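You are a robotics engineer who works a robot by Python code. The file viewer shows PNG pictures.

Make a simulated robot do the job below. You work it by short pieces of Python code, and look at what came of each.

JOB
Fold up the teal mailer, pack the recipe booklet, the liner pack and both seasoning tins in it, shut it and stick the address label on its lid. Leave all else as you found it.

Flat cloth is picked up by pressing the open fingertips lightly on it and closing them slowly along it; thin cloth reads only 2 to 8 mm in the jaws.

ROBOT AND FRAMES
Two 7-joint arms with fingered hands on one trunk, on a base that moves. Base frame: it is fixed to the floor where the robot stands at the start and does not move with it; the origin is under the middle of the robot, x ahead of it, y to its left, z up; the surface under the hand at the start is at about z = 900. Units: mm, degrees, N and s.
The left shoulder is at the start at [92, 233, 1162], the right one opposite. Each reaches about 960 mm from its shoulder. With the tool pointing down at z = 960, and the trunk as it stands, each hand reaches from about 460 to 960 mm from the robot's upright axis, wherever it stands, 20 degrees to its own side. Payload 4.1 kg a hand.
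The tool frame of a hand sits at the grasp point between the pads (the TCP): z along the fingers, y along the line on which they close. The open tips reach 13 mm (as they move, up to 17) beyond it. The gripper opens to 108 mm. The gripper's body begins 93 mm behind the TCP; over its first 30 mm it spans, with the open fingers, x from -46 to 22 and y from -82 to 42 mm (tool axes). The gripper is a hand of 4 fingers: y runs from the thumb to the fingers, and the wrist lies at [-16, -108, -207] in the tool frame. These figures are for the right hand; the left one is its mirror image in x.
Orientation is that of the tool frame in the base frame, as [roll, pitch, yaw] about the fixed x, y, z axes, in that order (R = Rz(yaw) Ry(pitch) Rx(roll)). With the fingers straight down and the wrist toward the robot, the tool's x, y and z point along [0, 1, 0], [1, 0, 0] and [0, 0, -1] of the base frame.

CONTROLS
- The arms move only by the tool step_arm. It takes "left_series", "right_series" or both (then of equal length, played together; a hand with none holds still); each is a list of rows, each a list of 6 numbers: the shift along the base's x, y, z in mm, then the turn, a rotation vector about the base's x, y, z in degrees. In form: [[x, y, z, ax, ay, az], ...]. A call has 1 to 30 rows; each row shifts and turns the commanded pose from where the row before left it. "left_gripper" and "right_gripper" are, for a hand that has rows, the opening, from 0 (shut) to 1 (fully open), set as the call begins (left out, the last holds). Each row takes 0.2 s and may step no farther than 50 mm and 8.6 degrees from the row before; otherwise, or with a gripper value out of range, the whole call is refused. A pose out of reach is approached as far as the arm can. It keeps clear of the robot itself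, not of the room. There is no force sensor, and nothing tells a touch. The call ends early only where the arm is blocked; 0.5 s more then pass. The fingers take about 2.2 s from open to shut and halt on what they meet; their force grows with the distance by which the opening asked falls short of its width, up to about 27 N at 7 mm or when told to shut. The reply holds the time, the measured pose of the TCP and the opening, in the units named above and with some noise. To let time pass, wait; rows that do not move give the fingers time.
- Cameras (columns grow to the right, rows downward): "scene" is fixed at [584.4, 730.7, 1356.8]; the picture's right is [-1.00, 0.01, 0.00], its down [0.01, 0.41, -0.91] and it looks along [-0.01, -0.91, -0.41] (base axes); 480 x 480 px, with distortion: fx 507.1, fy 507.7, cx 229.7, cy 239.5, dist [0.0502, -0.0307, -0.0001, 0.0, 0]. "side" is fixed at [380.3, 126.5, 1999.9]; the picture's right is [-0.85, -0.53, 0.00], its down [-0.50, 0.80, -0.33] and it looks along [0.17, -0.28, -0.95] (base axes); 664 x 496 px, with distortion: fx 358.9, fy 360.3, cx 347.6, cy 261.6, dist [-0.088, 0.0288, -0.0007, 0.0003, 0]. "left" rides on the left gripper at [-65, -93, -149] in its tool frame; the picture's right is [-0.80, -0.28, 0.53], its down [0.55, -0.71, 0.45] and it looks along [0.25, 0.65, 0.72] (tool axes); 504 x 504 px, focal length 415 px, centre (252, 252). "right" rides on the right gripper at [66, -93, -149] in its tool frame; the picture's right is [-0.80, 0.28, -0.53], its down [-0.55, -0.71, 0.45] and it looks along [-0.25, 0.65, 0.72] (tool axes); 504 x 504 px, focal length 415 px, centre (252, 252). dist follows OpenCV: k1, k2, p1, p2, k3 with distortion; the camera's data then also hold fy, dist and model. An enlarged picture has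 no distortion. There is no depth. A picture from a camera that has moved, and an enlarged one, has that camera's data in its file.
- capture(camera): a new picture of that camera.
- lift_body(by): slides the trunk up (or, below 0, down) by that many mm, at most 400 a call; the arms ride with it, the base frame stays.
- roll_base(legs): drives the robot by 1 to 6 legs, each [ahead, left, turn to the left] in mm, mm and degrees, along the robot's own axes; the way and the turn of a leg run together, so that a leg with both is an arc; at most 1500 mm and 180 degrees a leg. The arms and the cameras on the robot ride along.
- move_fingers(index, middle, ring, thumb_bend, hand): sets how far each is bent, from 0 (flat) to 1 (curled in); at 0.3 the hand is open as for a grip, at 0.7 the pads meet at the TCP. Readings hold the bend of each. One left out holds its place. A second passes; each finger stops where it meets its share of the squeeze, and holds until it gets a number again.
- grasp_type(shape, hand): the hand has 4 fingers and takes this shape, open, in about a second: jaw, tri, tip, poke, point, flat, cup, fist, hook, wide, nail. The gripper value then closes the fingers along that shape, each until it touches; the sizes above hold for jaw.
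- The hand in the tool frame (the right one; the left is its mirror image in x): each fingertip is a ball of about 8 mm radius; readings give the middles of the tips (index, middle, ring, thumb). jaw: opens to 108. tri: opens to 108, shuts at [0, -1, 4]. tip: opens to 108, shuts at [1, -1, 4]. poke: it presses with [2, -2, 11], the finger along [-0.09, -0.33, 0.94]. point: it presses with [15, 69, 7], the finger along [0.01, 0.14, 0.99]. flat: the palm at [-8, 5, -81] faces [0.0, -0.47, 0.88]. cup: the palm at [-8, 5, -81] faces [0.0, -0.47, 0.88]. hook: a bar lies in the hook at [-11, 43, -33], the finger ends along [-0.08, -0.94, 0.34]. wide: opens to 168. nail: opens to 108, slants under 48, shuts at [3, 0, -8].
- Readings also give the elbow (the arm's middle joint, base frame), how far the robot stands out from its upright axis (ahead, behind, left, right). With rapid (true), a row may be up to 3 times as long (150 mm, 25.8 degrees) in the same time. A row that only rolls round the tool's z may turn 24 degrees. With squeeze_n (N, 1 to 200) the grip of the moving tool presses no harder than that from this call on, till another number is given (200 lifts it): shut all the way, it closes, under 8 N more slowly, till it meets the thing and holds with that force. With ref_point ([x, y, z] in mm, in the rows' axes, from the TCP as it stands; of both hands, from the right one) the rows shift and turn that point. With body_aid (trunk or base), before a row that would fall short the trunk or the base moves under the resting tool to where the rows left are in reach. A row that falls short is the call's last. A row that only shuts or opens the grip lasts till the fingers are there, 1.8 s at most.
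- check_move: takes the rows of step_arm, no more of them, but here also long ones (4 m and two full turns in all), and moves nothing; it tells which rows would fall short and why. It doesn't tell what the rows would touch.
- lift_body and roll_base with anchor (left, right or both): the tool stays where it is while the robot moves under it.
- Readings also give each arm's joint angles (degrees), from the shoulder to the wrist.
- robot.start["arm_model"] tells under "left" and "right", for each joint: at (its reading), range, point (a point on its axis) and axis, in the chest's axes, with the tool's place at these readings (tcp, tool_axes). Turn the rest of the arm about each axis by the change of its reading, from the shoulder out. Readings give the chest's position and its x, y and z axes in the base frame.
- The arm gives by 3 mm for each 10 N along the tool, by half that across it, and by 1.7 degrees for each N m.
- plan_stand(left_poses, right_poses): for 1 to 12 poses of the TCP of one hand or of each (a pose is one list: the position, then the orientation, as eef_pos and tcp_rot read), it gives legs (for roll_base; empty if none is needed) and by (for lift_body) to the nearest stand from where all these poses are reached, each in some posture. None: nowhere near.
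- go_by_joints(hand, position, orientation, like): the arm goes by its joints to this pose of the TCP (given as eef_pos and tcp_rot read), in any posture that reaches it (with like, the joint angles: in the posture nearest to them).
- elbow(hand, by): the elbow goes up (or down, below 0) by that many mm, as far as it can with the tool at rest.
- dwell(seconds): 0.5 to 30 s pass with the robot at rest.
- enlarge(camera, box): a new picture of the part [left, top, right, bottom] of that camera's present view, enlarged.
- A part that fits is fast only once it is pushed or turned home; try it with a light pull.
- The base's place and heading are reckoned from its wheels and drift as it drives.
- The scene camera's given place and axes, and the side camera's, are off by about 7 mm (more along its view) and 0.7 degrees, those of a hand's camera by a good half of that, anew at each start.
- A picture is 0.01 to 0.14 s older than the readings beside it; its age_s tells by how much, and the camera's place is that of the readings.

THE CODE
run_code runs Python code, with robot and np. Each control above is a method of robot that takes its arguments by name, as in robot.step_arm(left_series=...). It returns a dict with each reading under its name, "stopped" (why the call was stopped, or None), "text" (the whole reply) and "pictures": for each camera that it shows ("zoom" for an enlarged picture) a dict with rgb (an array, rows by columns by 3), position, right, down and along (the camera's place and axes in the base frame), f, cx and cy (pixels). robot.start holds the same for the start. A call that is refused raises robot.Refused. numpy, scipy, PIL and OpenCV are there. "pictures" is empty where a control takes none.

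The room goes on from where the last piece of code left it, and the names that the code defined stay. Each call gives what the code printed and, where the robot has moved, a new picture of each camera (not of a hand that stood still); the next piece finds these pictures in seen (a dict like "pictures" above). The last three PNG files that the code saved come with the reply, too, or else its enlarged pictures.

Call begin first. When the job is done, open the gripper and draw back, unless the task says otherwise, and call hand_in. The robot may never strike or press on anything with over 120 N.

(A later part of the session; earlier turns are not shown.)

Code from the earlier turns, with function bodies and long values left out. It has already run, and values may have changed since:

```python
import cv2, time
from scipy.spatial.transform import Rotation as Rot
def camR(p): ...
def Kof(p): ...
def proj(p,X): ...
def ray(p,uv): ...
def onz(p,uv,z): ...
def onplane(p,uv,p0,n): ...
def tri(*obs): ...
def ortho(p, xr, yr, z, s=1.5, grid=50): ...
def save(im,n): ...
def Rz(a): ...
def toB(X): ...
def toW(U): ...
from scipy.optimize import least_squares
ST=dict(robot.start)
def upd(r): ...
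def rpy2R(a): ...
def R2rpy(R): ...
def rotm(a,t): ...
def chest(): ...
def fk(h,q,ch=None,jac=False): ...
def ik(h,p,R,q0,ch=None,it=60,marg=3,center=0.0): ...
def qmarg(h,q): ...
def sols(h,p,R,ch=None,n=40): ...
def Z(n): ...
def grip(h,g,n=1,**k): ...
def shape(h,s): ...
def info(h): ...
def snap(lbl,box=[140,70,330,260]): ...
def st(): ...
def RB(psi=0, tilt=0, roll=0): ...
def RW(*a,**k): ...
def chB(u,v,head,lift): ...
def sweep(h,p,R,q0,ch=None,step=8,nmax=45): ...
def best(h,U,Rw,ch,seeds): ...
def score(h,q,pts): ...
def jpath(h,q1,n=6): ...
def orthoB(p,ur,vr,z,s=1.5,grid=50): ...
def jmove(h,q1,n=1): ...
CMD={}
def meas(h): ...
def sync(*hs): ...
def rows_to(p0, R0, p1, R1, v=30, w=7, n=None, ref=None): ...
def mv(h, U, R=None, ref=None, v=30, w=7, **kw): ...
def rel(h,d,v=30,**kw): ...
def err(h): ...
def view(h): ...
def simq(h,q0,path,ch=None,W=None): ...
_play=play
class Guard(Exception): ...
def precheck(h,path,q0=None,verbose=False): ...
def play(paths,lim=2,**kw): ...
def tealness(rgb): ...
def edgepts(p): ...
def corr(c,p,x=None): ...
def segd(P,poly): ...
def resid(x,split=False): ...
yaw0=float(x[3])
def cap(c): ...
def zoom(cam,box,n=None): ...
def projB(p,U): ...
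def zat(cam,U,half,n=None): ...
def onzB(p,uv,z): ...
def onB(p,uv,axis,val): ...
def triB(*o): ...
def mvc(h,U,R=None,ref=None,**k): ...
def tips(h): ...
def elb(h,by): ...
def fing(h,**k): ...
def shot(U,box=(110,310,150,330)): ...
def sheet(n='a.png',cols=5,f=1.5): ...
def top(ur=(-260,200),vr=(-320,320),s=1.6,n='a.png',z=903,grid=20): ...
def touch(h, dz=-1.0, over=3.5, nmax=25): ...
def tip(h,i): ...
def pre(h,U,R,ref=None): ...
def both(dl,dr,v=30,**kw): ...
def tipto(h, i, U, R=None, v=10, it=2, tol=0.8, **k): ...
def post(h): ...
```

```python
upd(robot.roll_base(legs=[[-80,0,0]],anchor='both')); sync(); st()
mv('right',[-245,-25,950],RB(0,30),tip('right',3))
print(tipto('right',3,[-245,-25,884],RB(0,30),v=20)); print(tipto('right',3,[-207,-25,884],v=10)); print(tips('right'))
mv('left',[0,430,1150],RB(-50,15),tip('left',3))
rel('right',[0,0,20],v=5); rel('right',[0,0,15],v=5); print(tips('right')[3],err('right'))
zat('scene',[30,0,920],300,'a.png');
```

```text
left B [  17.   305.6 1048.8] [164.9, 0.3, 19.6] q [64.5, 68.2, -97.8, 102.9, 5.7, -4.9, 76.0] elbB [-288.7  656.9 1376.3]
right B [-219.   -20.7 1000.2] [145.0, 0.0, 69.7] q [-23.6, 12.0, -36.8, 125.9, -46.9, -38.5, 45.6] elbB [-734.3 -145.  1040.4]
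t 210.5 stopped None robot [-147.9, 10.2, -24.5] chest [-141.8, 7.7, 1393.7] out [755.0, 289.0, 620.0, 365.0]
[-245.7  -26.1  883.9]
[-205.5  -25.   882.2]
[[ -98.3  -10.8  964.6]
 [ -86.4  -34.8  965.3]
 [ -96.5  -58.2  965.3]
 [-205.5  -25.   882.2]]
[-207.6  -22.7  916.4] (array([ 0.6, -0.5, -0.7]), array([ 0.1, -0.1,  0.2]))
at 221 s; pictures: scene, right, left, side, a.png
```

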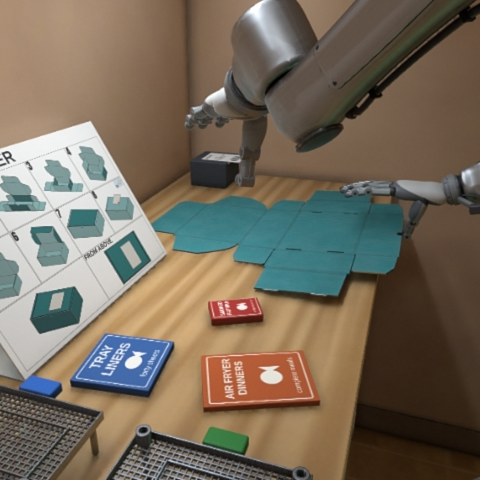

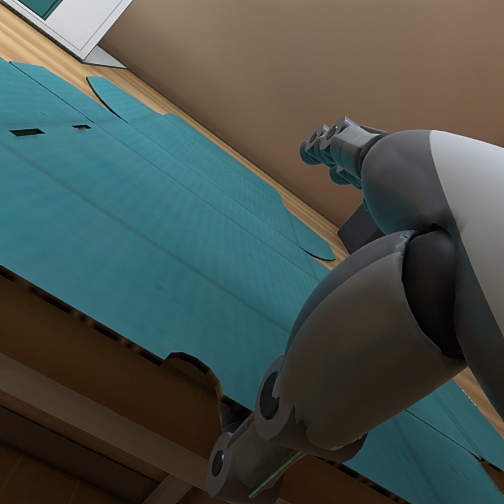

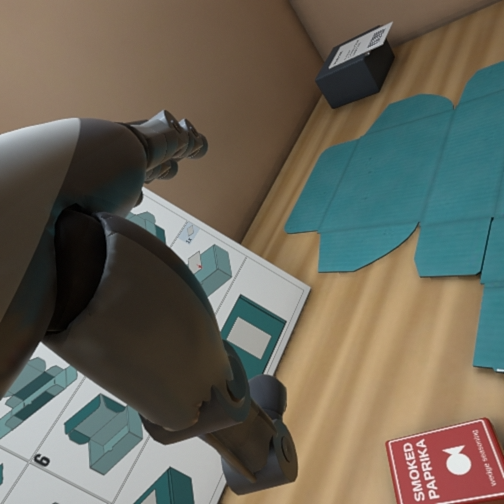

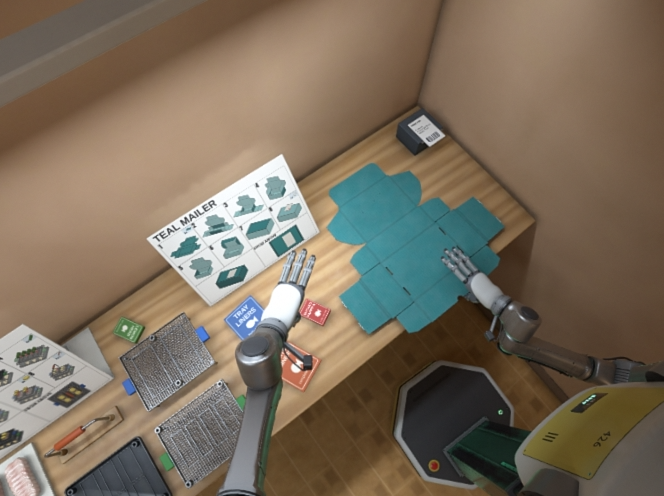

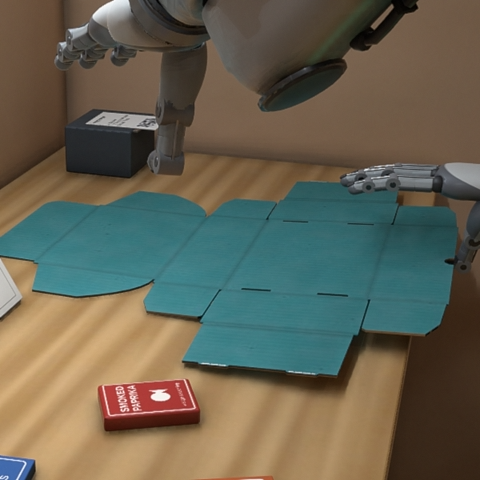

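```python
def mir(P,su,sv): return [(u*su,v*sv) for u,v in P]
ear=[(83.5,117),(83.5,190),(87,194),(146,194),(158.5,169),(162,120),(162,117)]
PAN={'base':(None,None,None,[(-80.5,-119.5),(80.5,-119.5),(80.5,119.5),(-80.5,119.5)]),
'F':('base',(-80.5,0),(0,1),[(-80.5,-117),(-164.5,-117),(-164.5,117),(-80.5,117)]),
'B':('base',(80.5,0),(0,-1),[(80.5,-117),(164.5,-117),(164.5,117),(80.5,117)]),
'lid':('B',(164.5,0),(0,-1),[(164.5,-110),(322,-110),(322,110),(164.5,110)]),
'tuck':('lid',(322,0),(0,-1),[(322,-105),(381,-105),(394,-98.6),(399.7,-86),(399.7,86),(394,98.6),(381,105),(322,105)])}
for s,n in((1,'L'),(-1,'R')):
    PAN['F'+n]=('F',(0,117*s),(s,0),mir(ear,-1,s));PAN['B'+n]=('B',(0,117*s),(s,0),mir(ear,1,s))
    PAN['D'+n]=('lid',(0,110*s),(s,0),mir([(166,110),(172,131),(185,149),(207,167.4),(233,183.6),(289,183.6),(315,110)],1,s))
    PAN[n+'1']=('base',(0,119.5*s),(s,0),mir([(-82,119.5),(-82,204),(82,204),(82,119.5)],1,s))
    PAN[n+'2']=(n+'1',(0,203.5*s),(s,0),mir([(-78,203.5),(-78,210.5),(78,210.5),(78,203.5)],1,s))
    PAN[n+'3']=(n+'2',(0,210.5*s),(s,0),mir([(-78,210.5),(-75,292.6),(-57,292.6),(-55,296),(-31,296),(-29,292.6),(29,292.6),(31,296),(55,296),(57,292.6),(75,292.6),(78,210.5)],1,s))
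M=dict(u=-57,v=2,z=901.5,yaw=-0.5,pitch=0,roll=0,**{k:0. for k in PAN if k!='base'})
def frames(M):
    T={'base':(Rot.from_euler('xyz',[M['roll'],M['pitch'],M['yaw']],degrees=True).as_matrix(),np.array([M['u'],M['v'],M['z']],float))}
    for k,(par,pt,ax,poly) in PAN.items():
        if par is None: continue
        R,t=T[par];Rh=rotm(np.r_[ax,0.],np.radians(M[k]));p=np.r_[pt,0.]
        T[k]=(R@Rh,R@(p-Rh@p)+t)
    return T
def mp(k,u,v,w=0,Mx=None,**ov):
    m=dict(M if Mx is None else Mx);m.update(ov);R,t=frames(m)[k];return R@np.array([u,v,w],float)+t
def overlay(p,Mx=None,w=1.5,f=1):
    im=np.ascontiguousarray(cv2.resize(p['rgb'],None,fx=f,fy=f,interpolation=cv2.INTER_CUBIC));T=frames(M if Mx is None else Mx)
    for k,(par,pt,ax,poly) in PAN.items():
        R,t=T[k];P=np.c_[np.array(poly),np.full(len(poly),w)]@R.T+t;uv=(projB(p,P)+0.5)*f-0.5
        if np.abs(uv).max()<5000: cv2.polylines(im,[(uv*16).astype(np.int32)],True,(255,60,60),1,cv2.LINE_AA,4)
    return im
def fitM(obs,free,prior=0.02,show=True):
    # obs: (picture,(col,row),panel,u,v,w)
    x0=np.array([M[k] for k in free],float)
    def f(x):
        m=dict(M);m.update(zip(free,x));T=frames(m);r=[]
        for p,uv,k,u,v,w in obs:
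            X=toW(T[k][0]@np.array([u,v,w],float)+T[k][1]);d=np.dot(X-p['position'],p['along'])
            r+=list((proj(p,X)[0]-uv)*d/p['f'])
        return np.r_[r,(x-x0)*prior]
    s=least_squares(f,x0);M.update(zip(free,map(float,s.x)))
    if show: print({k:round(M[k],1) for k in free},'res',s.fun[:-len(free)])
rel('right',[4,0,25],v=5);rel('right',[3,0,25],v=5); print(tips('right')[3],err('right'))
mv('left',[0,520,1230],RB(-30,15),tip('left',3))
pa=zat('scene',[30,0,920],300,'a.png'); pb=zat('side',[30,0,920],300,'b.png')
```

```text
[-200.8  -24.6  968.4] (array([ 0.5, -2.3,  1.3]), array([ 0.1, -0.1,  0.2]))
at 225 s; pictures: scene, right, left, side, a.png, b.png
```

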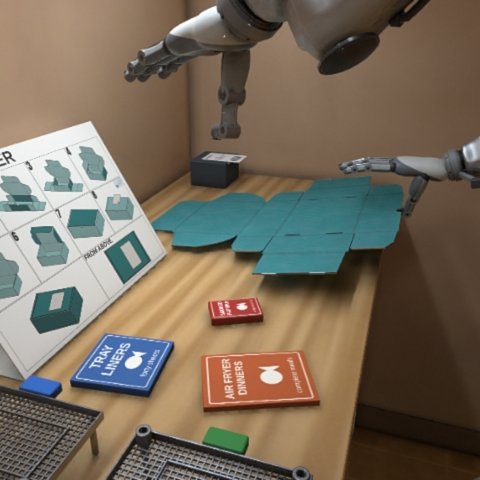

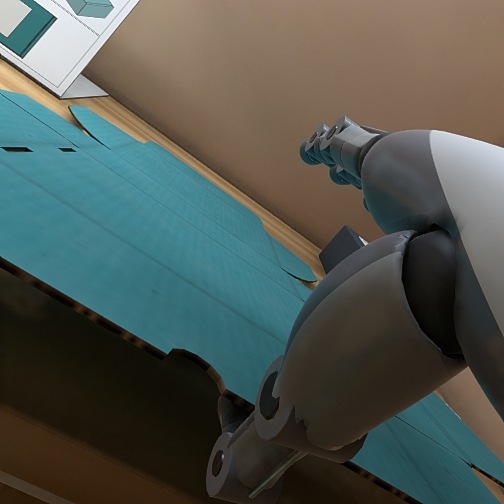

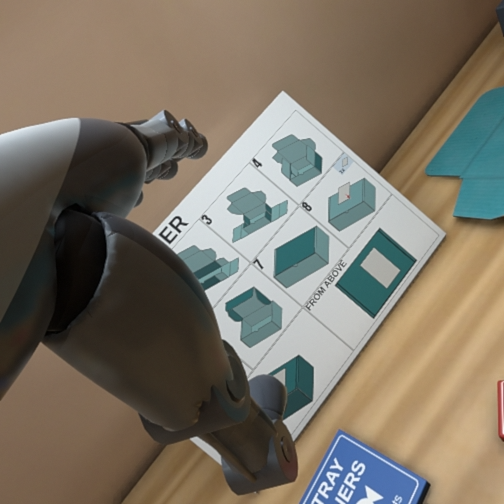

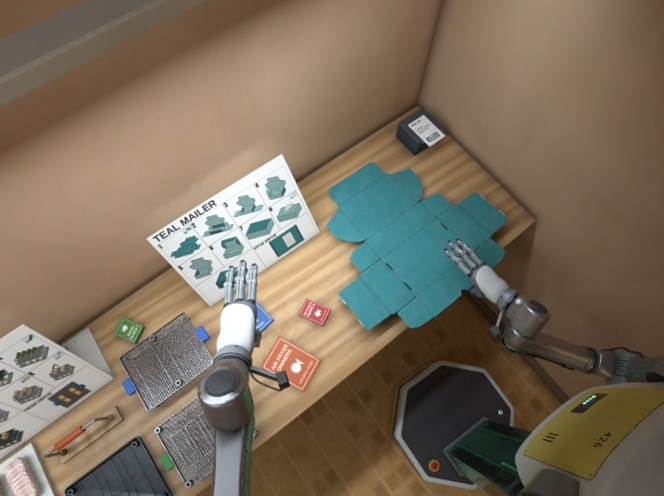

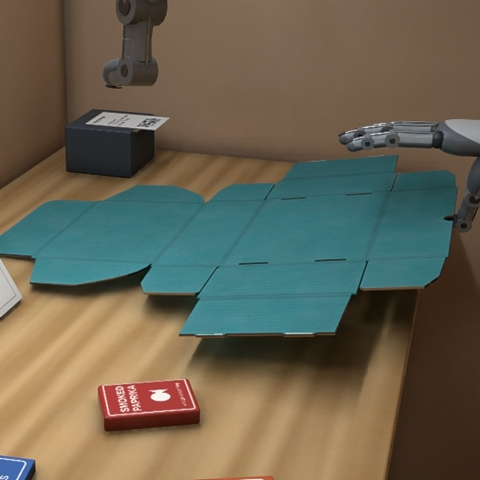

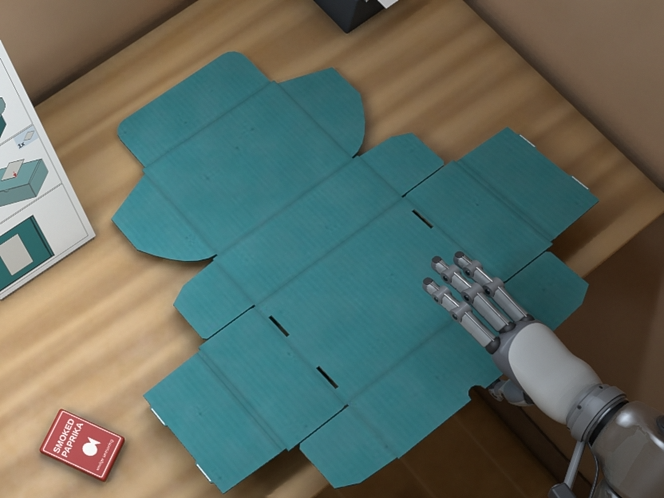

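```python
obs=[(pa,(142,285),'BL',146,194,1.5),(pa,(181,333),'L3',75,292.6,1.5),(pa,(335,335),'L3',-75,292.6,1.5),(pa,(424,289),'FL',-146,194,1.5),(pa,(30,281),'DL',289,183.6,1.5),(pa,(81,284),'DL',233,183.6,1.5),
(pb,(144,395),'L3',75,292.6,1.5),(pb,(224,492),'L3',-75,292.6,1.5),(pb,(508,127),'R3',75,-292.6,1.5),(pb,(598,202),'R3',-75,-292.6,1.5),(pb,(174,305),'BL',146,194,1.5),(pb,(334,488),'FL',-146,194,1.5),(pb,(588,282),'FR',-146,-194,1.5),(pb,(410,133),'BR',146,-194,1.5),(pb,(113,217),'DL',289,183.6,1.5),(pb,(333,68),'DR',289,-183.6,1.5)]
fitM(obs,['u','v','z','yaw','pitch','roll','F','B','lid','L1','R1'])
for k,u,v in [('BL',90,194),('BL',146,194),('B',120,117),('L3',75,292),('L3',-75,292),('R3',0,-292),('DL',233,183),('tuck',400,0),('F',-164,-25)]: print(k,mp(k,u,v,-1.5))
save(np.hstack([overlay(pa),overlay(pb)[:480]]),'a.png')
```

```text
{'u': -55.3, 'v': -0.8, 'z': 938.5, 'yaw': -0.3, 'pitch': 9.0, 'roll': 0.5, 'F': 8.8, 'B': 9.4, 'lid': -8.1, 'L1': 1.9, 'R1': 1.6} res [ 3.2  4.1 -1.5 -0.1  0.6 -0.2 -0.4 -1.3  1.2  0.3 -6.3 -2.4 -0.2 -0.4  0.4  2.  -1.3 -0.1  0.3 -0.2  0.5 -2.2  1.6 -1.2 -0.7  2.7  3.4 -1.7 -0.6  2.4 -0.5
  0. ]
BL [ 35.  192.7 926. ]
BL [ 91.  192.4 926.4]
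B [ 64.5 115.5 925.6]
L3 [ 21.3 290.7 933.3]
L3 [-126.8  291.5  956.8]
R3 [ -56.6 -292.8  939.5]
DL [177.1 180.9 917.2]
tuck [341.3  -3.  893.2]
F [-214.9  -25.1  975. ]
at 225 s; pictures: a.png
```

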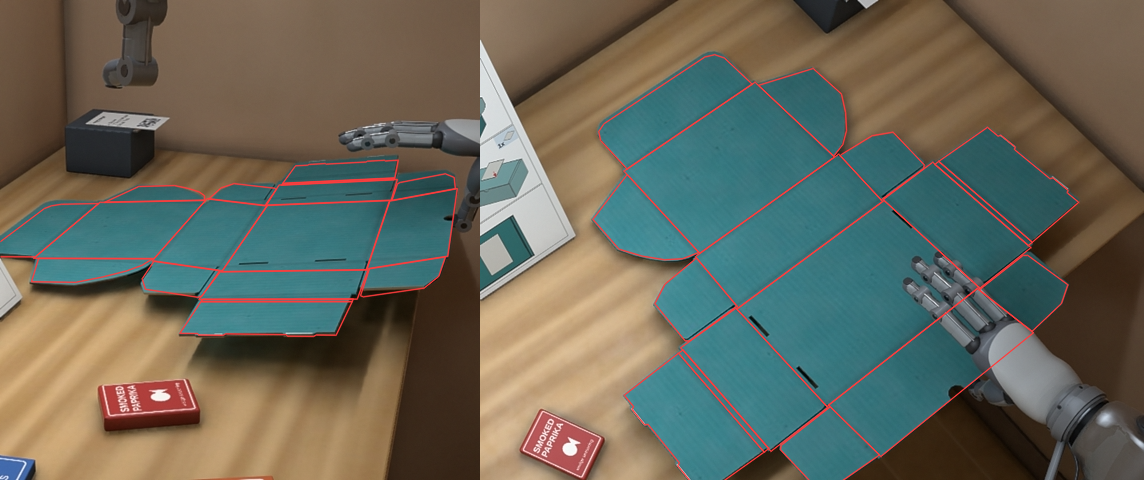

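```python
shape('left','flat'); upd(robot.dwell(seconds=1.5)); sync('left'); info('left')
rel('right',[5,0,35],v=5);rel('right',[7,0,35],v=5); rel('right',[5,0,20],v=5); print(tips('right')[3],err('right'))
pa=zat('scene',[30,0,950],300,'a.png'); pb=zat('side',[30,0,950],300,'b.png')
pre('left',[160,230,960],RB(-75,15),tip('left',1));
```

```text
left [613.2, 108.8, 1231.8] [165.0, -0.1, 39.6] w 103.7 flat [0.01, 0.0, 0.0, 0.71] [[-13.3, 103.5, -27.0], [11.1, 114.7, -20.7], [35.2, 104.4, -26.2], [-14.1, 53.2, -29.8]]
[-183.2  -23.4 1057.4] (array([ 1.1, -1.1,  0.3]), array([ 0.1, -0.1,  0.2]))
left marg 8 err 0.4 vmin 444 elbclr 225 q [  61.8   27.2 -139.4   17.3   41.3   62.7   59.5] elb [-213.4  457.9 1225.2]
at 233 s; pictures: scene, right, left, side, a.png, b.png
```

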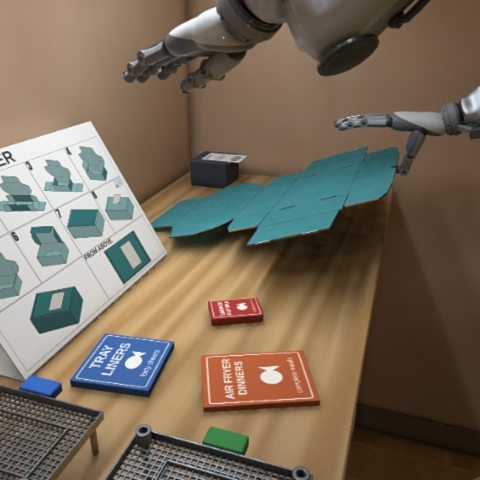

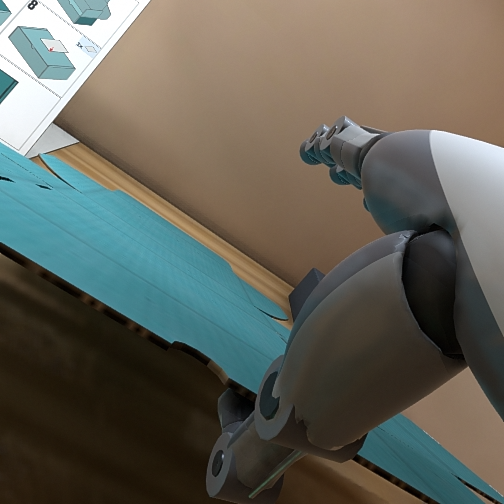

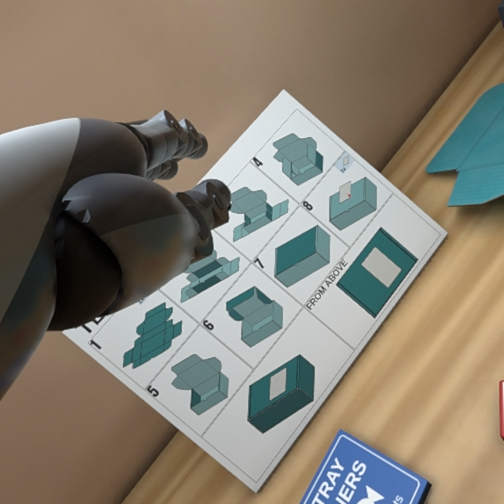

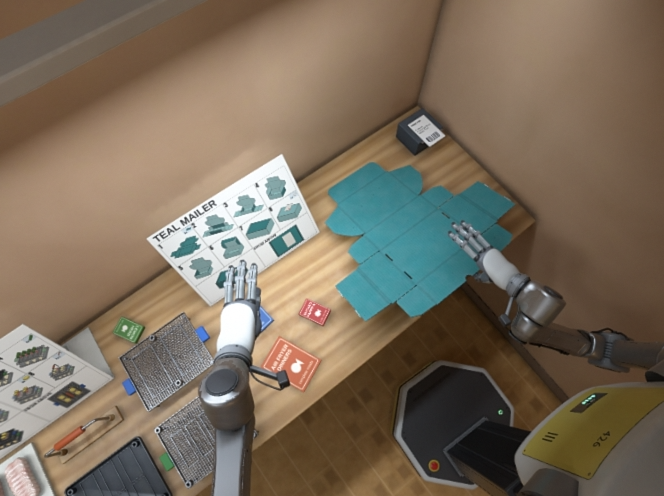

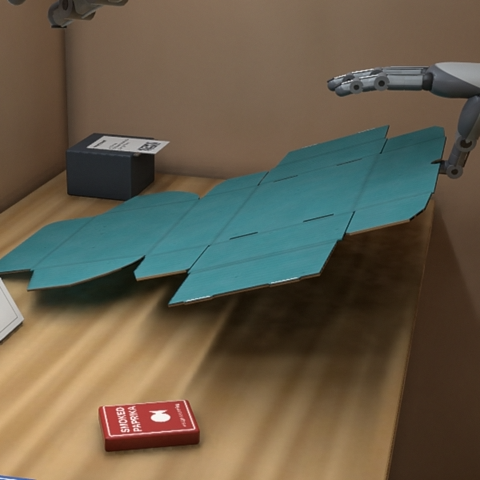

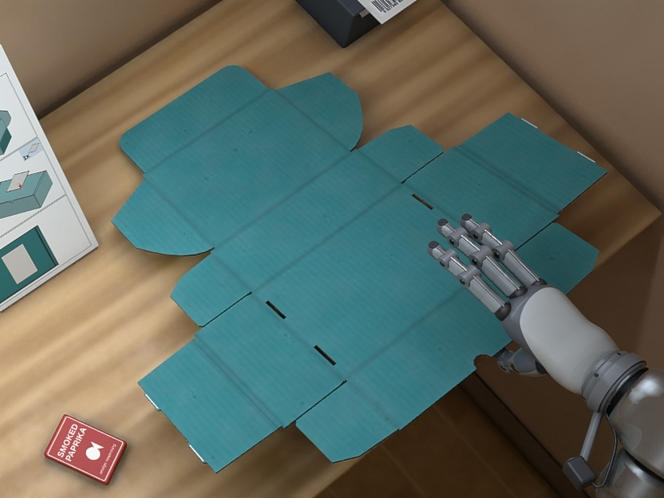

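```python
obs=[(pa,(134,271),'BL',146,194,1.5),(pa,(169,303),'L3',75,292.6,1.5),(pa,(319,273),'L3',-75,292.6,1.5),(pa,(409,218),'FL',-146,194,1.5),(pa,(29,288),'DL',289,183.6,1.5),(pa,(76,282),'DL',233,183.6,1.5),(pa,(388,124),'R3',-75,-292.6,1.5),(pa,(207,245),'base',80.5,119,1.5),(pa,(353,210),'base',-80.5,119,1.5),
(pb,(138,382),'L3',75,292.6,1.5),(pb,(216,473),'L3',-75,292.6,1.5),(pb,(508,112),'R3',75,-292.6,1.5),(pb,(607,173),'R3',-75,-292.6,1.5),(pb,(170,295),'BL',146,194,1.5),(pb,(333,462),'FL',-146,194,1.5),(pb,(599,251),'FR',-146,-194,1.5),(pb,(409,125),'BR',146,-194,1.5),(pb,(111,220),'DL',289,183.6,1.5),(pb,(329,72),'DR',289,-183.6,1.5),(pb,(250,293),'base',80.5,119,1.5),(pb,(346,381),'base',-80.5,119,1.5)]
fitM(obs,['u','v','z','yaw','pitch','roll','F','B','lid','L1','R1','FL','BL'])
for k,u,v in [('BL',90,194),('BL',146,194),('B',120,117),('L3',75,292),('L3',-75,292),('DL',207,167),('DL',233,183),('DL',289,183),('tuck',400,0),('F',-164,-25)]: print(k,mp(k,u,v,-1.5))
cp,cR=chest()
for du,dv,dz in [(0,0,0),(0,0,-100),(50,0,-100),(50,40,-100),(50,40,-50)]:
    ch=(cp+Rz(yaw0)@np.array([du,dv,dz]),cR);o=[]
    for h,U,R,ref in [('left',[150,215,915],RB(-75,15),tip('left',1)),('left',[150,90,980],RB(-75,35),tip('left',1)),('left',[-30,80,1040],RB(-85,35),tip('left',1)),('left',[-57,300,920],RB(-90,15),tip('left',1)),('right',[-183,-23,1057],RB(0,30),tip('right',3)),('right',[-245,-23,884],RB(0,30),tip('right',3))]:
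        Rw=Rz(yaw0)@R;b=best(h,np.array(U)-R@ref,Rw,ch,[ST[h+'_joint angles']]);o.append(None if b is None else (round(b[0]),round(b[1][3])))
    print(du,dv,dz,o)
```

```text
{'u': -40.1, 'v': 1.4, 'z': 1014.7, 'yaw': -0.4, 'pitch': 20.0, 'roll': 0.2, 'F': -0.1, 'B': -0.2, 'lid': 7.4, 'L1': -0.2, 'R1': -0.5, 'FL': 1.2, 'BL': 6.1} res [ 1.4  1.5 -0.5  0.2  1.1 -0.7  0.9 -0.3 -1.8 -0.3 -6.   2.3  1.5  1.6  5.3 -1.9  0.1  0.8 -1.3  0.8 -0.4  0.6 -0.  -0.6  0.6 -2.  -1.1 -2.6 -0.4  0.2  0.2
 -0.   1.   0.8 -0.2  1.2  0.2 -0.6  2.7  0.1 -1.3 -1.8]
BL [ 48.1 194.5 990.6]
BL [100.7 194.2 971.3]
B [ 72.9 117.7 972.4]
L3 [ 31.8 292.9 987.9]
L3 [-109.1  293.8 1039.2]
DL [156.7 167.1 947.7]
DL [182.2 182.9 942. ]
DL [236.8 182.6 929.7]
tuck [343.7  -1.1 904.6]
F [-195.   -22.6 1069.2]
0 0 0 [None, None, (67, 76), (59, 61), (12, 132), (36, 108)]
0 0 -100 [(41, 43), (45, 47), (54, 89), (64, 75), None, (18, 126)]
50 0 -100 [(57, 59), (52, 68), (47, 97), (60, 84), None, (14, 130)]
50 40 -100 [(57, 60), (53, 67), (46, 98), (57, 87), None, (13, 131)]
50 40 -50 [(52, 54), (53, 57), (53, 91), (63, 81), None, (22, 122)]
at 233 s; pictures: none, as the robot has not moved
```

```python
for du,dv,dz,dh in [(0,0,0,-15),(30,0,0,-15),(30,40,0,-15),(40,40,-30,-20),(60,80,0,-25)]:
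    ch=(cp+Rz(yaw0)@np.array([du,dv,dz]),Rz(dh)@cR);o=[]
    for h,U,R,ref in [('left',[125,215,920],RB(-80,15),tip('left',1)),('left',[150,90,980],RB(-75,35),tip('left',1)),('left',[-30,80,1040],RB(-85,35),tip('left',1)),('left',[-57,300,920],RB(-90,15),tip('left',1)),('right',[-183,-23,1057],RB(0,30),tip('right',3)),('right',[-245,-23,884],RB(0,30),tip('right',3)),('right',[-57,-180,980],RB(45,0),tip('right',3))]:
        Rw=Rz(yaw0)@R;b=best(h,np.array(U)-R@ref,Rw,ch,[ST[h+'_joint angles']]);o.append(None if b is None else (round(b[0]),round(b[1][3])))
    print(du,dv,dz,dh,o)
st()
```

```text
0 0 0 -15 [(45, 47), (47, 49), (59, 84), (69, 74), (21, 123), (41, 103), (33, 85)]
30 0 0 -15 [(54, 56), (58, 60), (55, 89), (67, 76), (17, 127), (39, 105), (32, 92)]
30 40 0 -15 [(56, 58), (58, 60), (54, 90), (67, 77), (15, 129), (38, 106), (33, 90)]
40 40 -30 -20 [(67, 70), (67, 75), (47, 97), (59, 85), (12, 132), (33, 111), (33, 91)]
60 80 0 -25 [(70, 72), (65, 79), (47, 97), (54, 89), (16, 128), (38, 106), (33, 84)]
left B [  27.4  502.1 1231.7] [165.0, 0.0, 39.6] q [110.7, 91.1, -139.6, 106.2, 8.5, 4.7, 93.5] elbB [-394.   695.7 1548.9]
right B [-151.7  -21.3 1065. ] [149.9, -0.1, 69.9] q [-2.6, 16.7, -39.7, 132.3, -30.4, -66.0, 40.7] elbB [-595.1 -192.1 1019.1]
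t 233.0 stopped None robot [-147.8, 10.2, -24.5] chest [-140.8, 8.6, 1393.2] out [763.0, 289.0, 650.0, 406.0]
at 233 s; pictures: none, as the robot has not moved
```

```python
rel('right',[4,0,0],v=4)
print(tips('right')[3])
upd(robot.roll_base(legs=[[28,18,-15]],anchor='both')); sync(); st(); print(tips('right')[3])
pre('left',[120,290,1080],RB(-82,15),tip('left',1));
mv('left',[120,290,1080],RB(-82,15),tip('left',1)); st()
pre('left',[120,215,925],RB(-82,15),tip('left',1));
pa=zat('scene',[30,0,950],300,'a.png');
```

```text
[-177.8  -23.4 1058.3]
left B [  31.2  498.7 1231.8] [165.1, -0.1, 39.2] q [117.3, 124.2, -136.0, 106.3, -61.5, 23.2, 150.2] elbB [-400.5  720.1 1475.2]
right B [-146.7  -23.4 1065.8] [150.0, 0.1, 69.3] q [4.3, 13.1, -49.2, 128.0, -26.0, -64.7, 36.8] elbB [-605.  -168.1 1018.8]
t 236.5 stopped None robot [-106.4, 11.4, -39.9] chest [-108.3, 8.7, 1392.8] out [615.0, 289.0, 696.0, 380.0]
[-178.3  -25.2 1058.2]
left marg 6 err 0.1 vmin 509 elbclr 444 q [  79.9   75.9 -139.    80.1   32.2   48.2   39.8] elb [-150.6  583.9 1443.7]
left B [  93.4  394.6 1034.7] [164.7, 0.1, -12.1] q [70.8, 80.1, -123.5, 79.2, 20.0, 46.7, 47.7] elbB [-170.8  607.3 1424.2]
right B [-146.8  -23.6 1066.1] [150.1, 0.0, 69.2] q [4.3, 13.1, -49.3, 128.3, -26.1, -65.0, 36.7] elbB [-603.7 -168.4 1018.9]
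t 239.4 stopped None robot [-106.4, 11.4, -39.9] chest [-106.7, 7.6, 1392.1] out [678.0, 289.0, 674.0, 381.0]
left marg 25 err 0.0 vmin 434 elbclr 298 q [  56.    59.8 -117.2   64.5   30.8   41.9   37.6] elb [-133.9  538.9 1298.4]
at 239 s; pictures: scene, right, left, side, a.png
```

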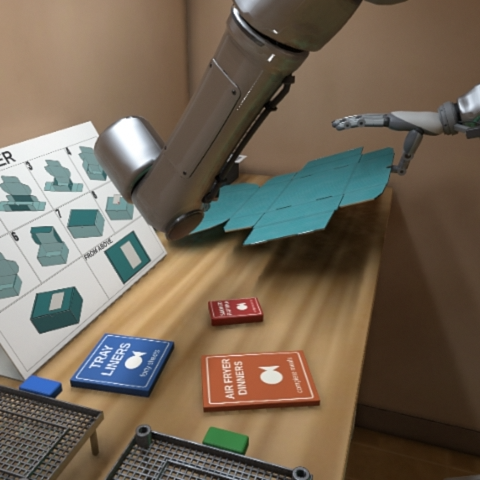

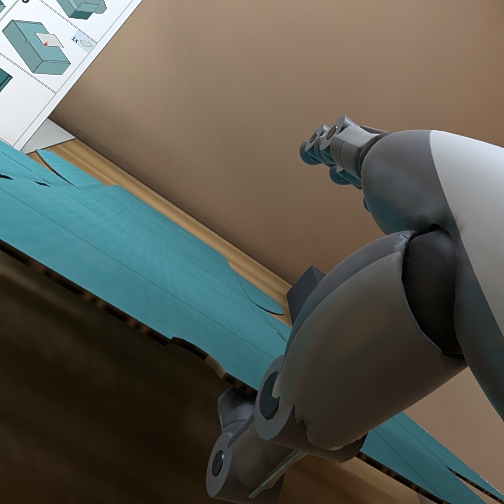

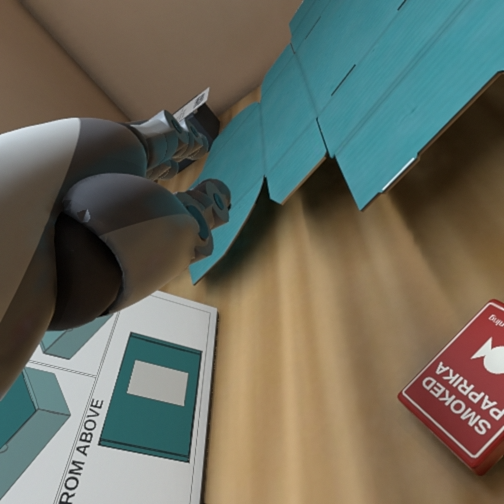

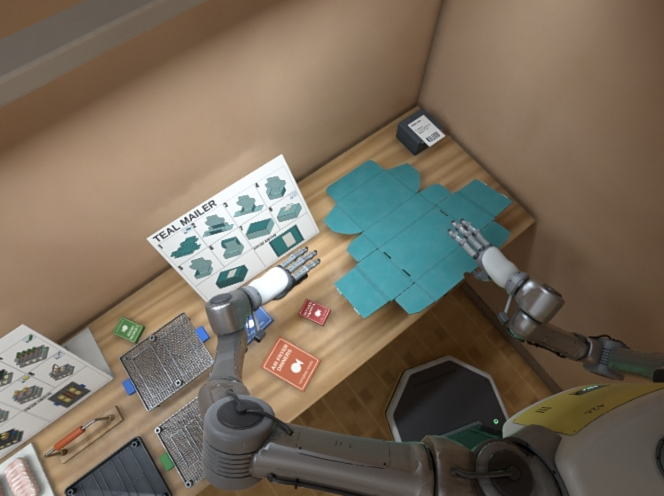

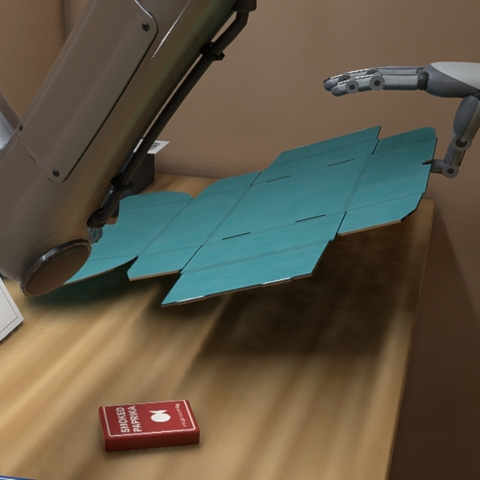

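```python
def axes(h,q=None):
    q=ST[h+'_joint angles'] if q is None else q
    p,R,pts,J=fk(h,q,jac=True); return toB(pts),(J[3:].T/200)@Rz(yaw0)
P,A=axes('left'); print(P[4:],A[4:].round(2).tolist())
ps=cap('scene')
for d in(-120,-100,-80,-60,0,60,80,100,120): print(d,P[5]+d*A[5],projB(ps,P[5]+d*A[5]))
print(projB(ps,P[6]),projB(ps,P[4]))
```

```text
[[ -90.5  616.6 1347.5]
 [  84.6  556.4 1204.9]
 [  90.9  513.2 1171.4]] [[-0.57, 0.17, 0.81], [-0.73, 0.35, -0.59], [-0.11, 0.79, 0.61]]
-120 [ 172.2  514.4 1275.3] [[84.6 87.9]]
-100 [ 157.6  521.4 1263.6] [[92.9 99.3]]
-80 [ 143.   528.4 1251.8] [[101.4 110.9]]
-60 [ 128.4  535.4 1240.1] [[110.  122.8]]
0 [  84.6  556.4 1204.9] [[136.7 159.4]]
60 [  40.8  577.4 1169.6] [[164.9 198.1]]
80 [  26.2  584.4 1157.9] [[174.6 211.5]]
100 [  11.6  591.4 1146.2] [[184.5 225.1]]
120 [  -3.   598.4 1134.4] [[194.6 239. ]]
[[151.1 176.5]] [[274.6  26.6]]
at 239 s; pictures: none, as the robot has not moved
```

```python
def seg(a,b,r0,r1,n): return [(np.array(a,float)+(np.array(b,float)-np.array(a,float))*s,r0+(r1-r0)*s) for s in np.linspace(0,1,n)]
def fingerpts(mcp,t):
    L=(47,28,19);d=np.array([t[1]-mcp[1],t[2]-mcp[2]]);D=np.linalg.norm(d)
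    bs=np.radians(np.arange(0,115,2.));X=L[0]+L[1]*np.cos(bs)+L[2]*np.cos(1.8*bs);Y=L[1]*np.sin(bs)+L[2]*np.sin(1.8*bs)
    k=np.argmin(np.abs(np.hypot(X,Y)-D));b=bs[k];a=np.arctan2(d[1],d[0])-np.arctan2(Y[k],X[k])
    p1=np.array([mcp[0]+(t[0]-mcp[0])*.5,mcp[1]+L[0]*np.cos(a),mcp[2]+L[0]*np.sin(a)]);p2=np.array([mcp[0]+(t[0]-mcp[0])*.8,p1[1]+L[1]*np.cos(a+b),p1[2]+L[1]*np.sin(a+b)])
    return p1,p2
def handsph(h,T=None):
    T=np.array(ST[h+'_fingertips'] if T is None else T,float).copy();sx=1 if h=='right' else -1;T[:,0]*=sx
    S={'cam':[(np.array([70,-100,-157.]),24)]+seg([0,-80,-160],[66,-100,-157],9,9,5),
       'palm':seg([-16,-70,-155],[-16,-92,-186],38,42,2)+seg([-13,-45,-132],[-12,5,-108],30,26,4)+[(np.array([x,y,-92.]),14) for x,y in((8,30),(-11,33),(-30,29))]+[(np.array([x,5,-102.]),17) for x in(6,-32)]}
    for n,m,t in zip(('idx','mid','ring'),([7,33,-88],[-11,36,-88],[-29,32,-88]),T[:3]):
        p1,p2=fingerpts(m,t);S[n]=seg(m,p1,10,10,5)+seg(p1,p2,10,9.5,3)[1:]+seg(p2,t,9,7.5,3)[1:]
    t=T[3];b=np.array([0,-22,-100.]);D=np.linalg.norm(t-b)
    if abs(t[1]+32)<6 and abs(t[2]+9)<4: mpj,ip=np.array([0,-48,-50.]),np.array([-1,-55,-16.])
    else:
        d=(t-b)/D;n=np.array([0,-d[2],d[1]]);s=np.sqrt(max(0,110**2-D**2))*0.4;mpj=b+d*D*.47+n*s;ip=b+d*D*.8+n*s*.9
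    S['thumb']=seg(b,mpj,20,13,4)+seg(mpj,ip,12,10,4)[1:]+seg(ip,t,9,8,4)[1:]
    return {k:(np.array([c*[sx,1,1] for c,r in v]),np.array([r for c,r in v])) for k,v in S.items()}
SG6={'left':1,'right':1}
def armsph(h,q):
    P,A=axes(h,q);a=A[5]*SG6[h]
    S={'wrist':seg(P[5]-5*a,P[5]+68*a,48,45,3),'fore':seg(P[4],P[5]+62*a,45,42,6),'elbow':[(P[3],72)]+seg(P[3],P[4],60,50,2),'upper':seg(P[2],P[3],60,55,5)}
    return {k:(np.array([c for c,r in v]),np.array([r for c,r in v])) for k,v in S.items()}
def bodyB(h,p,R,q,HS=None):
    HS=handsph(h) if HS is None else HS
    S={k:(toB(p+c@R.T),r) for k,(c,r) in HS.items()};S.update(armsph(h,q));return S
def drawbody(im,p,h,f=1):
    for k,(c,r) in bodyB(h,*meas(h),ST[h+'_joint angles']).items():
        uv=projB(p,c)*f;d=(toW(c)-p['position'])@p['along']
        for a,b,dd in zip(uv,r,d):
            if dd>50 and np.abs(a).max()<3000: cv2.circle(im,(int(a[0]),int(a[1])),int(b*p['f']*f/dd),(0,255,0),1)
    return im
ps=cap('scene');pd=zoom('side',[180,150,664,496])
i1=drawbody(drawbody(cv2.resize(ps['rgb'],None,fx=1.5,fy=1.5),ps,'left',1.5),ps,'right',1.5)
i2=drawbody(drawbody(cv2.resize(pd['rgb'],None,fx=1.5,fy=1.5),pd,'left',1.5),pd,'right',1.5)
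save(i1,'a.png');save(i2,'b.png')
print(triB((cap('side'),(282,154)),(ps,(91,122))),onzB(cap('side'),(319,233),900),onzB(cap('side'),(211,304),900))
```

```text
(array([ 382. ,  204.9, 1164.7]), array([0.8, 0.8])) [232.  212.9 900. ] [247.3 627.5 900. ]
at 239 s; pictures: a.png, b.png
```

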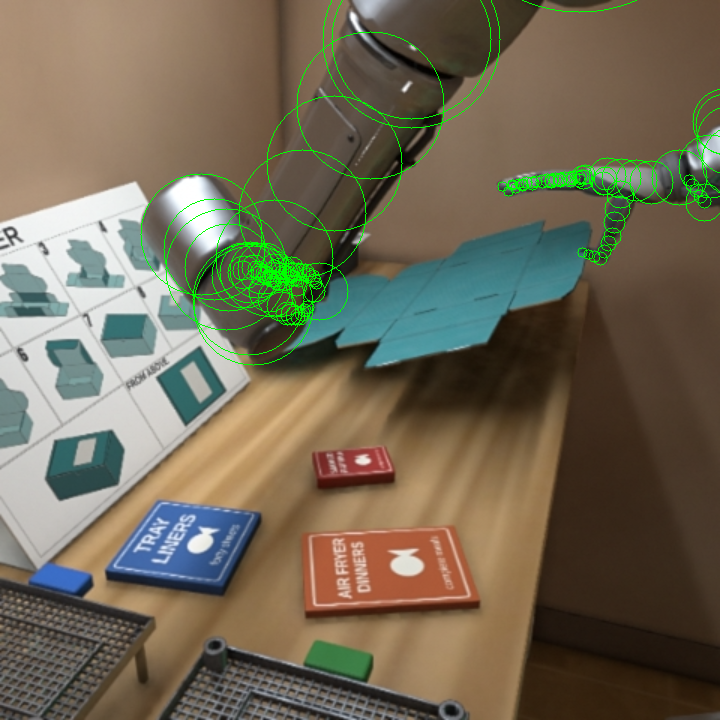

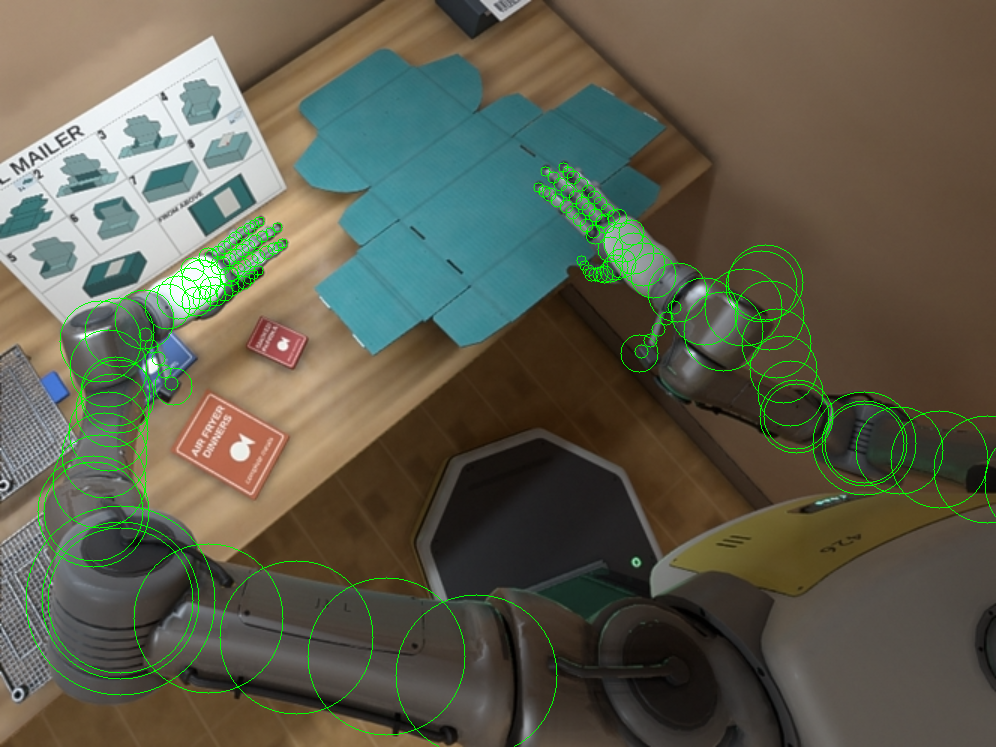

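```python
SG6['right']=-1
def armsph(h,q):
    P,A=axes(h,q);a=A[5]*SG6[h]
    S={'wrist':seg(P[5]-5*a,P[5]+70*a,48,45,3),'fore':seg(P[4]+10*a,P[5]+70*a,47,44,6),'elbow':[(P[3],72)]+seg(P[3],P[4],60,50,2),'upper':seg(P[2],P[3],60,55,5)}
    return {k:(np.array([c for c,r in v]),np.array([r for c,r in v])) for k,v in S.items()}
ENV={'table':([-188,-412,860],[432,2500,900]),'wallR':([-3000,-900,0],[900,-414,3000]),'wallB':([432,-900,0],[900,3000,3000]),'disp':([262,-352,900],[388,-241,962]),
     'paprika':([-15,345,900],[80,425,921]),'liner':([68,495,900],[197,622,916]),'book':([-145,455,900],[36,610,912]),'racks':([-170,680,900],[285,990,960])}
def boxd(c,lo,hi):
    d=np.maximum(np.array(lo)-c,c-np.array(hi));return np.linalg.norm(np.maximum(d,0),axis=1)+np.minimum(d.max(1),0)
def envd(c):
    D={k:boxd(c,*b) for k,b in ENV.items()}
    n=np.array([-265,0,150.]);n/=np.linalg.norm(n)
    D['board']=np.max([(c-[232,0,900])@n,203-c[:,1],c[:,1]-632,c[:,2]-1168],0)
    return D
def pand(c,T,keys=None):
    D={}
    for k in (keys or PAN):
        R,t=T[k];l=(c-t)@R;poly=np.array(PAN[k][3],float);poly=np.vstack([poly,poly[:1]])
        a=poly[:-1];d=poly[1:]-a;P=l[:,:2];tt=np.clip(((P[:,None]-a)*d).sum(2)/((d*d).sum(1)+1e-9),0,1);r=P[:,None]-a-tt[...,None]*d
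        de=np.linalg.norm(r,axis=2).min(1)
        cr=((a[:,1]>P[:,1,None])!=(poly[1:,1]>P[:,1,None]))&(P[:,0,None]<a[:,0]+(P[:,1,None]-a[:,1])*d[:,0]/np.where(d[:,1]==0,1e-9,d[:,1]))
        de[cr.sum(1)%2==1]=0;D[k]=np.hypot(de,l[:,2])-1.5
    return D
def clear(h,p,R,q,Mx=None,HS=None,other=None):
    S=bodyB(h,p,R,q,HS);names=sum([[k]*len(r) for k,(c,r) in S.items()],[]);c=np.vstack([c for c,r in S.values()]);r=np.concatenate([r for c,r in S.values()])
    D=envd(c)
    if Mx is not None: D.update(pand(c,frames(Mx)))
    if other is not None:
        oc=np.vstack([c_ for c_,r_ in other.values()]);orr=np.concatenate([r_ for c_,r_ in other.values()])
        D['other']=(np.linalg.norm(c[:,None]-oc,axis=2)-orr).min(1)
    out={}
    for e,d in D.items():
        d=d-r
        for i in np.where(d<40)[0]: out[(names[i],e)]=min(out.get((names[i],e),99),d[i])
    return out
OTH={'left':'right','right':'left'}
def pathclear(h,path,o,Ms=None,oth=True):
    HS=handsph(h);res={};ob=bodyB(OTH[h],*meas(OTH[h]),ST[OTH[h]+'_joint angles']) if oth else None
    for i,((p,R),(q,e,b)) in enumerate(zip(path,o)):
        Mx=Ms[i] if isinstance(Ms,list) else Ms
        for k,d in clear(h,p,R,q,Mx,HS,ob).items():
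            if d<res.get(k,(99,))[0]: res[k]=(d,i)
    return res
def fmt(res,thr=15): return ' '.join('%s-%s:%.0f@%d'%(k[0],k[1],d,i) for k,(d,i) in sorted(res.items(),key=lambda t:t[1][0]) if d<thr)
FING=('idx','mid','ring','thumb')
def play(paths,lim=2,ignore=(),**kw):
    for h,ps in paths.items():
        m,E,vmin,ze,o=precheck(h,ps);m0=qmarg(h,np.array(ST[h+'_joint angles']))
        if E>3 or vmin<-315 or (m<lim and m<m0-0.3) or (m<lim and vmin<-220):
            raise Guard('%s marg %.1f err %.1f vmin %.0f q %s'%(h,m,E,vmin,min(o,key=lambda t:qmarg(h,t[0]))[0]))
        res=pathclear(h,ps,o,None,len(paths)==1)
        bad={k:v for k,v in res.items() if k[1] not in ignore and k not in ignore and v[0]<(-9 if (k[0] in FING and k[1]=='table') else 0 if k[0] in FING else 4)}
        if bad: raise Guard(h+' '+fmt(bad))
    return _play(paths,**kw)
def mkpath(h,wps,start=None,v=20,w=6):
    p,R=CMD[h] if start is None else start;path=[]
    for wp in wps:
        U,Rb,ref=wp;Rw=R if Rb is None else Rz(yaw0)@Rb;pn=toW(U)-(0 if ref is None else Rw@np.asarray(ref,float))
        path+=rows_to(p,R,pn,Rw,v,w,ref=ref);p,R=pn,Rw
    return path
def test(h,wps,Ms='M',thr=15,q0=None,start=None,oth=True,**k):
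    path=mkpath(h,wps,start,**k);m,E,vmin,ze,o=precheck(h,path,q0,verbose=True)
    print('   n',len(path),fmt(pathclear(h,path,o,M if Ms=='M' else Ms,oth),thr));return path,o
M['u']+=9
t1=tip('left',1)
test('left',[([130,240,935],RB(-86,12),t1),([130,135,922],RB(-86,12),t1)]);
test('left',[([130,240,935],RB(-86,12),t1),([130,135,922],RB(-86,12),t1),([135,105,975],RB(-86,25),t1)],Ms=None);
```

```text
left marg 24 err 0.0 vmin 350 elbclr 296 q [  61.5   52.  -120.5   60.4   27.6   39.4   44.5] elb [-108.5  483.8 1296. ]
   n 14 idx-BL:4@13 ring-DL:7@13 thumb-table:8@13 mid-BL:10@13 mid-table:14@13
left marg 24 err 0.0 vmin 337 elbclr 277 q [  57.9   50.9 -112.9   58.5   32.4   46.7   39.6] elb [-114.8  483.2 1276.7]
   n 18 thumb-table:8@13 mid-table:14@13
at 239 s; pictures: none, as the robot has not moved
```

```python
def go(h,wps,v=20,w=6,**kw): return play({h:mkpath(h,wps,v=v,w=w)},**kw)
go('left',[([130,240,935],RB(-86,12),t1)]); sync('left')
go('left',[([130,235,930],RB(-86,12),t1),([130,135,922],RB(-86,12),t1)],v=12); print(tips('left'))
pa=zat('left',[130,170,950],110,'a.png'); pb=zat('side',[60,100,950],200,'b.png')
```

```text
[[103.1 143.9 924.5]
 [128.3 133.4 920.5]
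 [151.5 146.3 923.8]
 [ 98.8 193.6 917. ]]
at 245 s; pictures: scene, left, side, a.png, b.png
```

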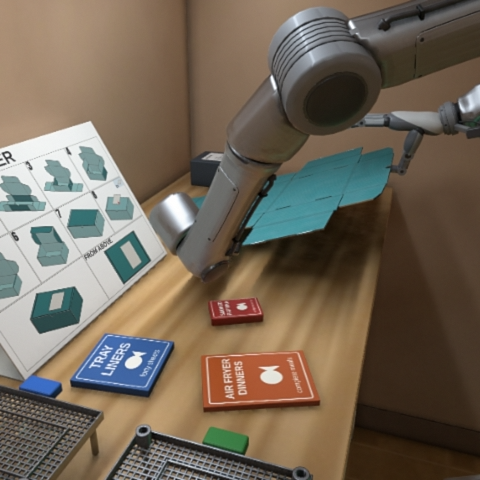

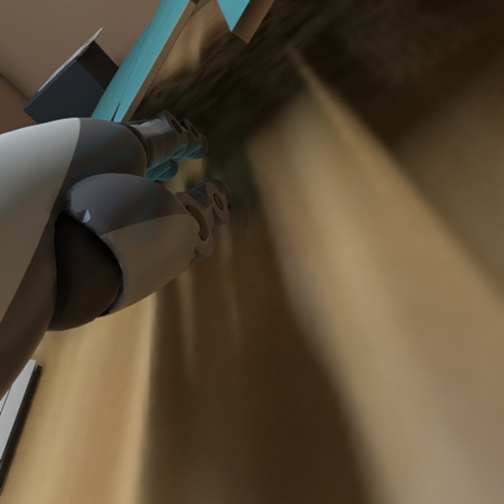

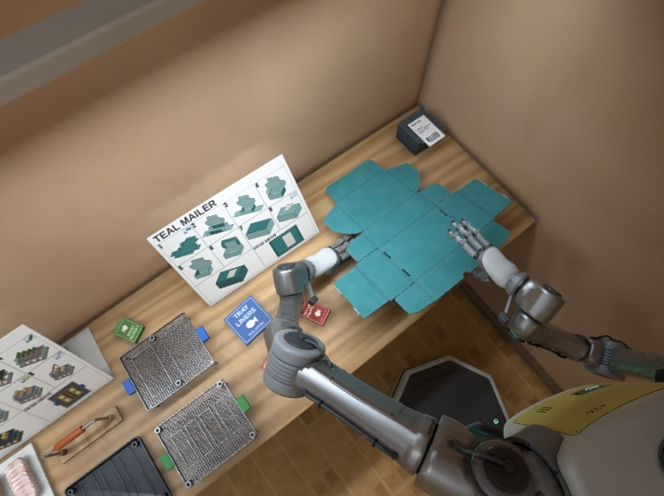

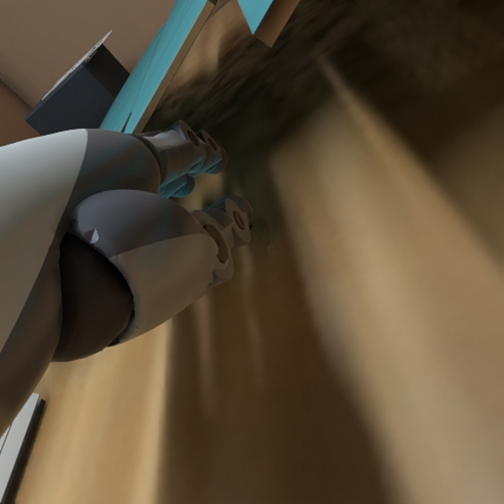

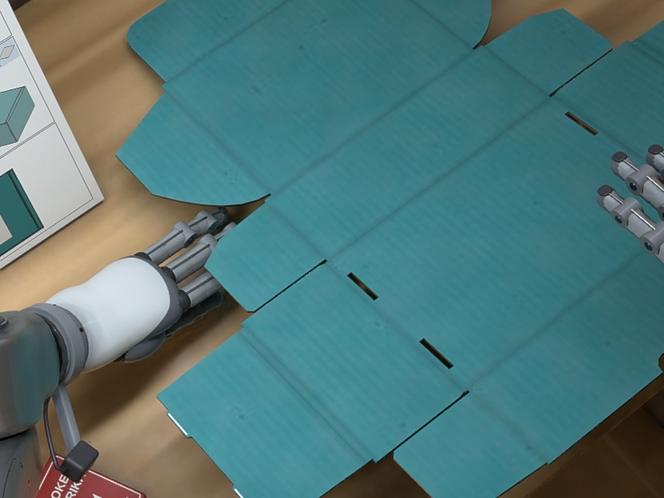

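```python
t3=tip('right',3)
go('right',[([-186,-24,1010],None,t3),([-191,-24,965],None,t3)],v=6)
pb=zat('side',[0,0,930],300,'a.png'); print(tips('right')[3])
```

```text
[-190.9  -25.9  968.6]
at 248 s; pictures: scene, right, side, a.png
```

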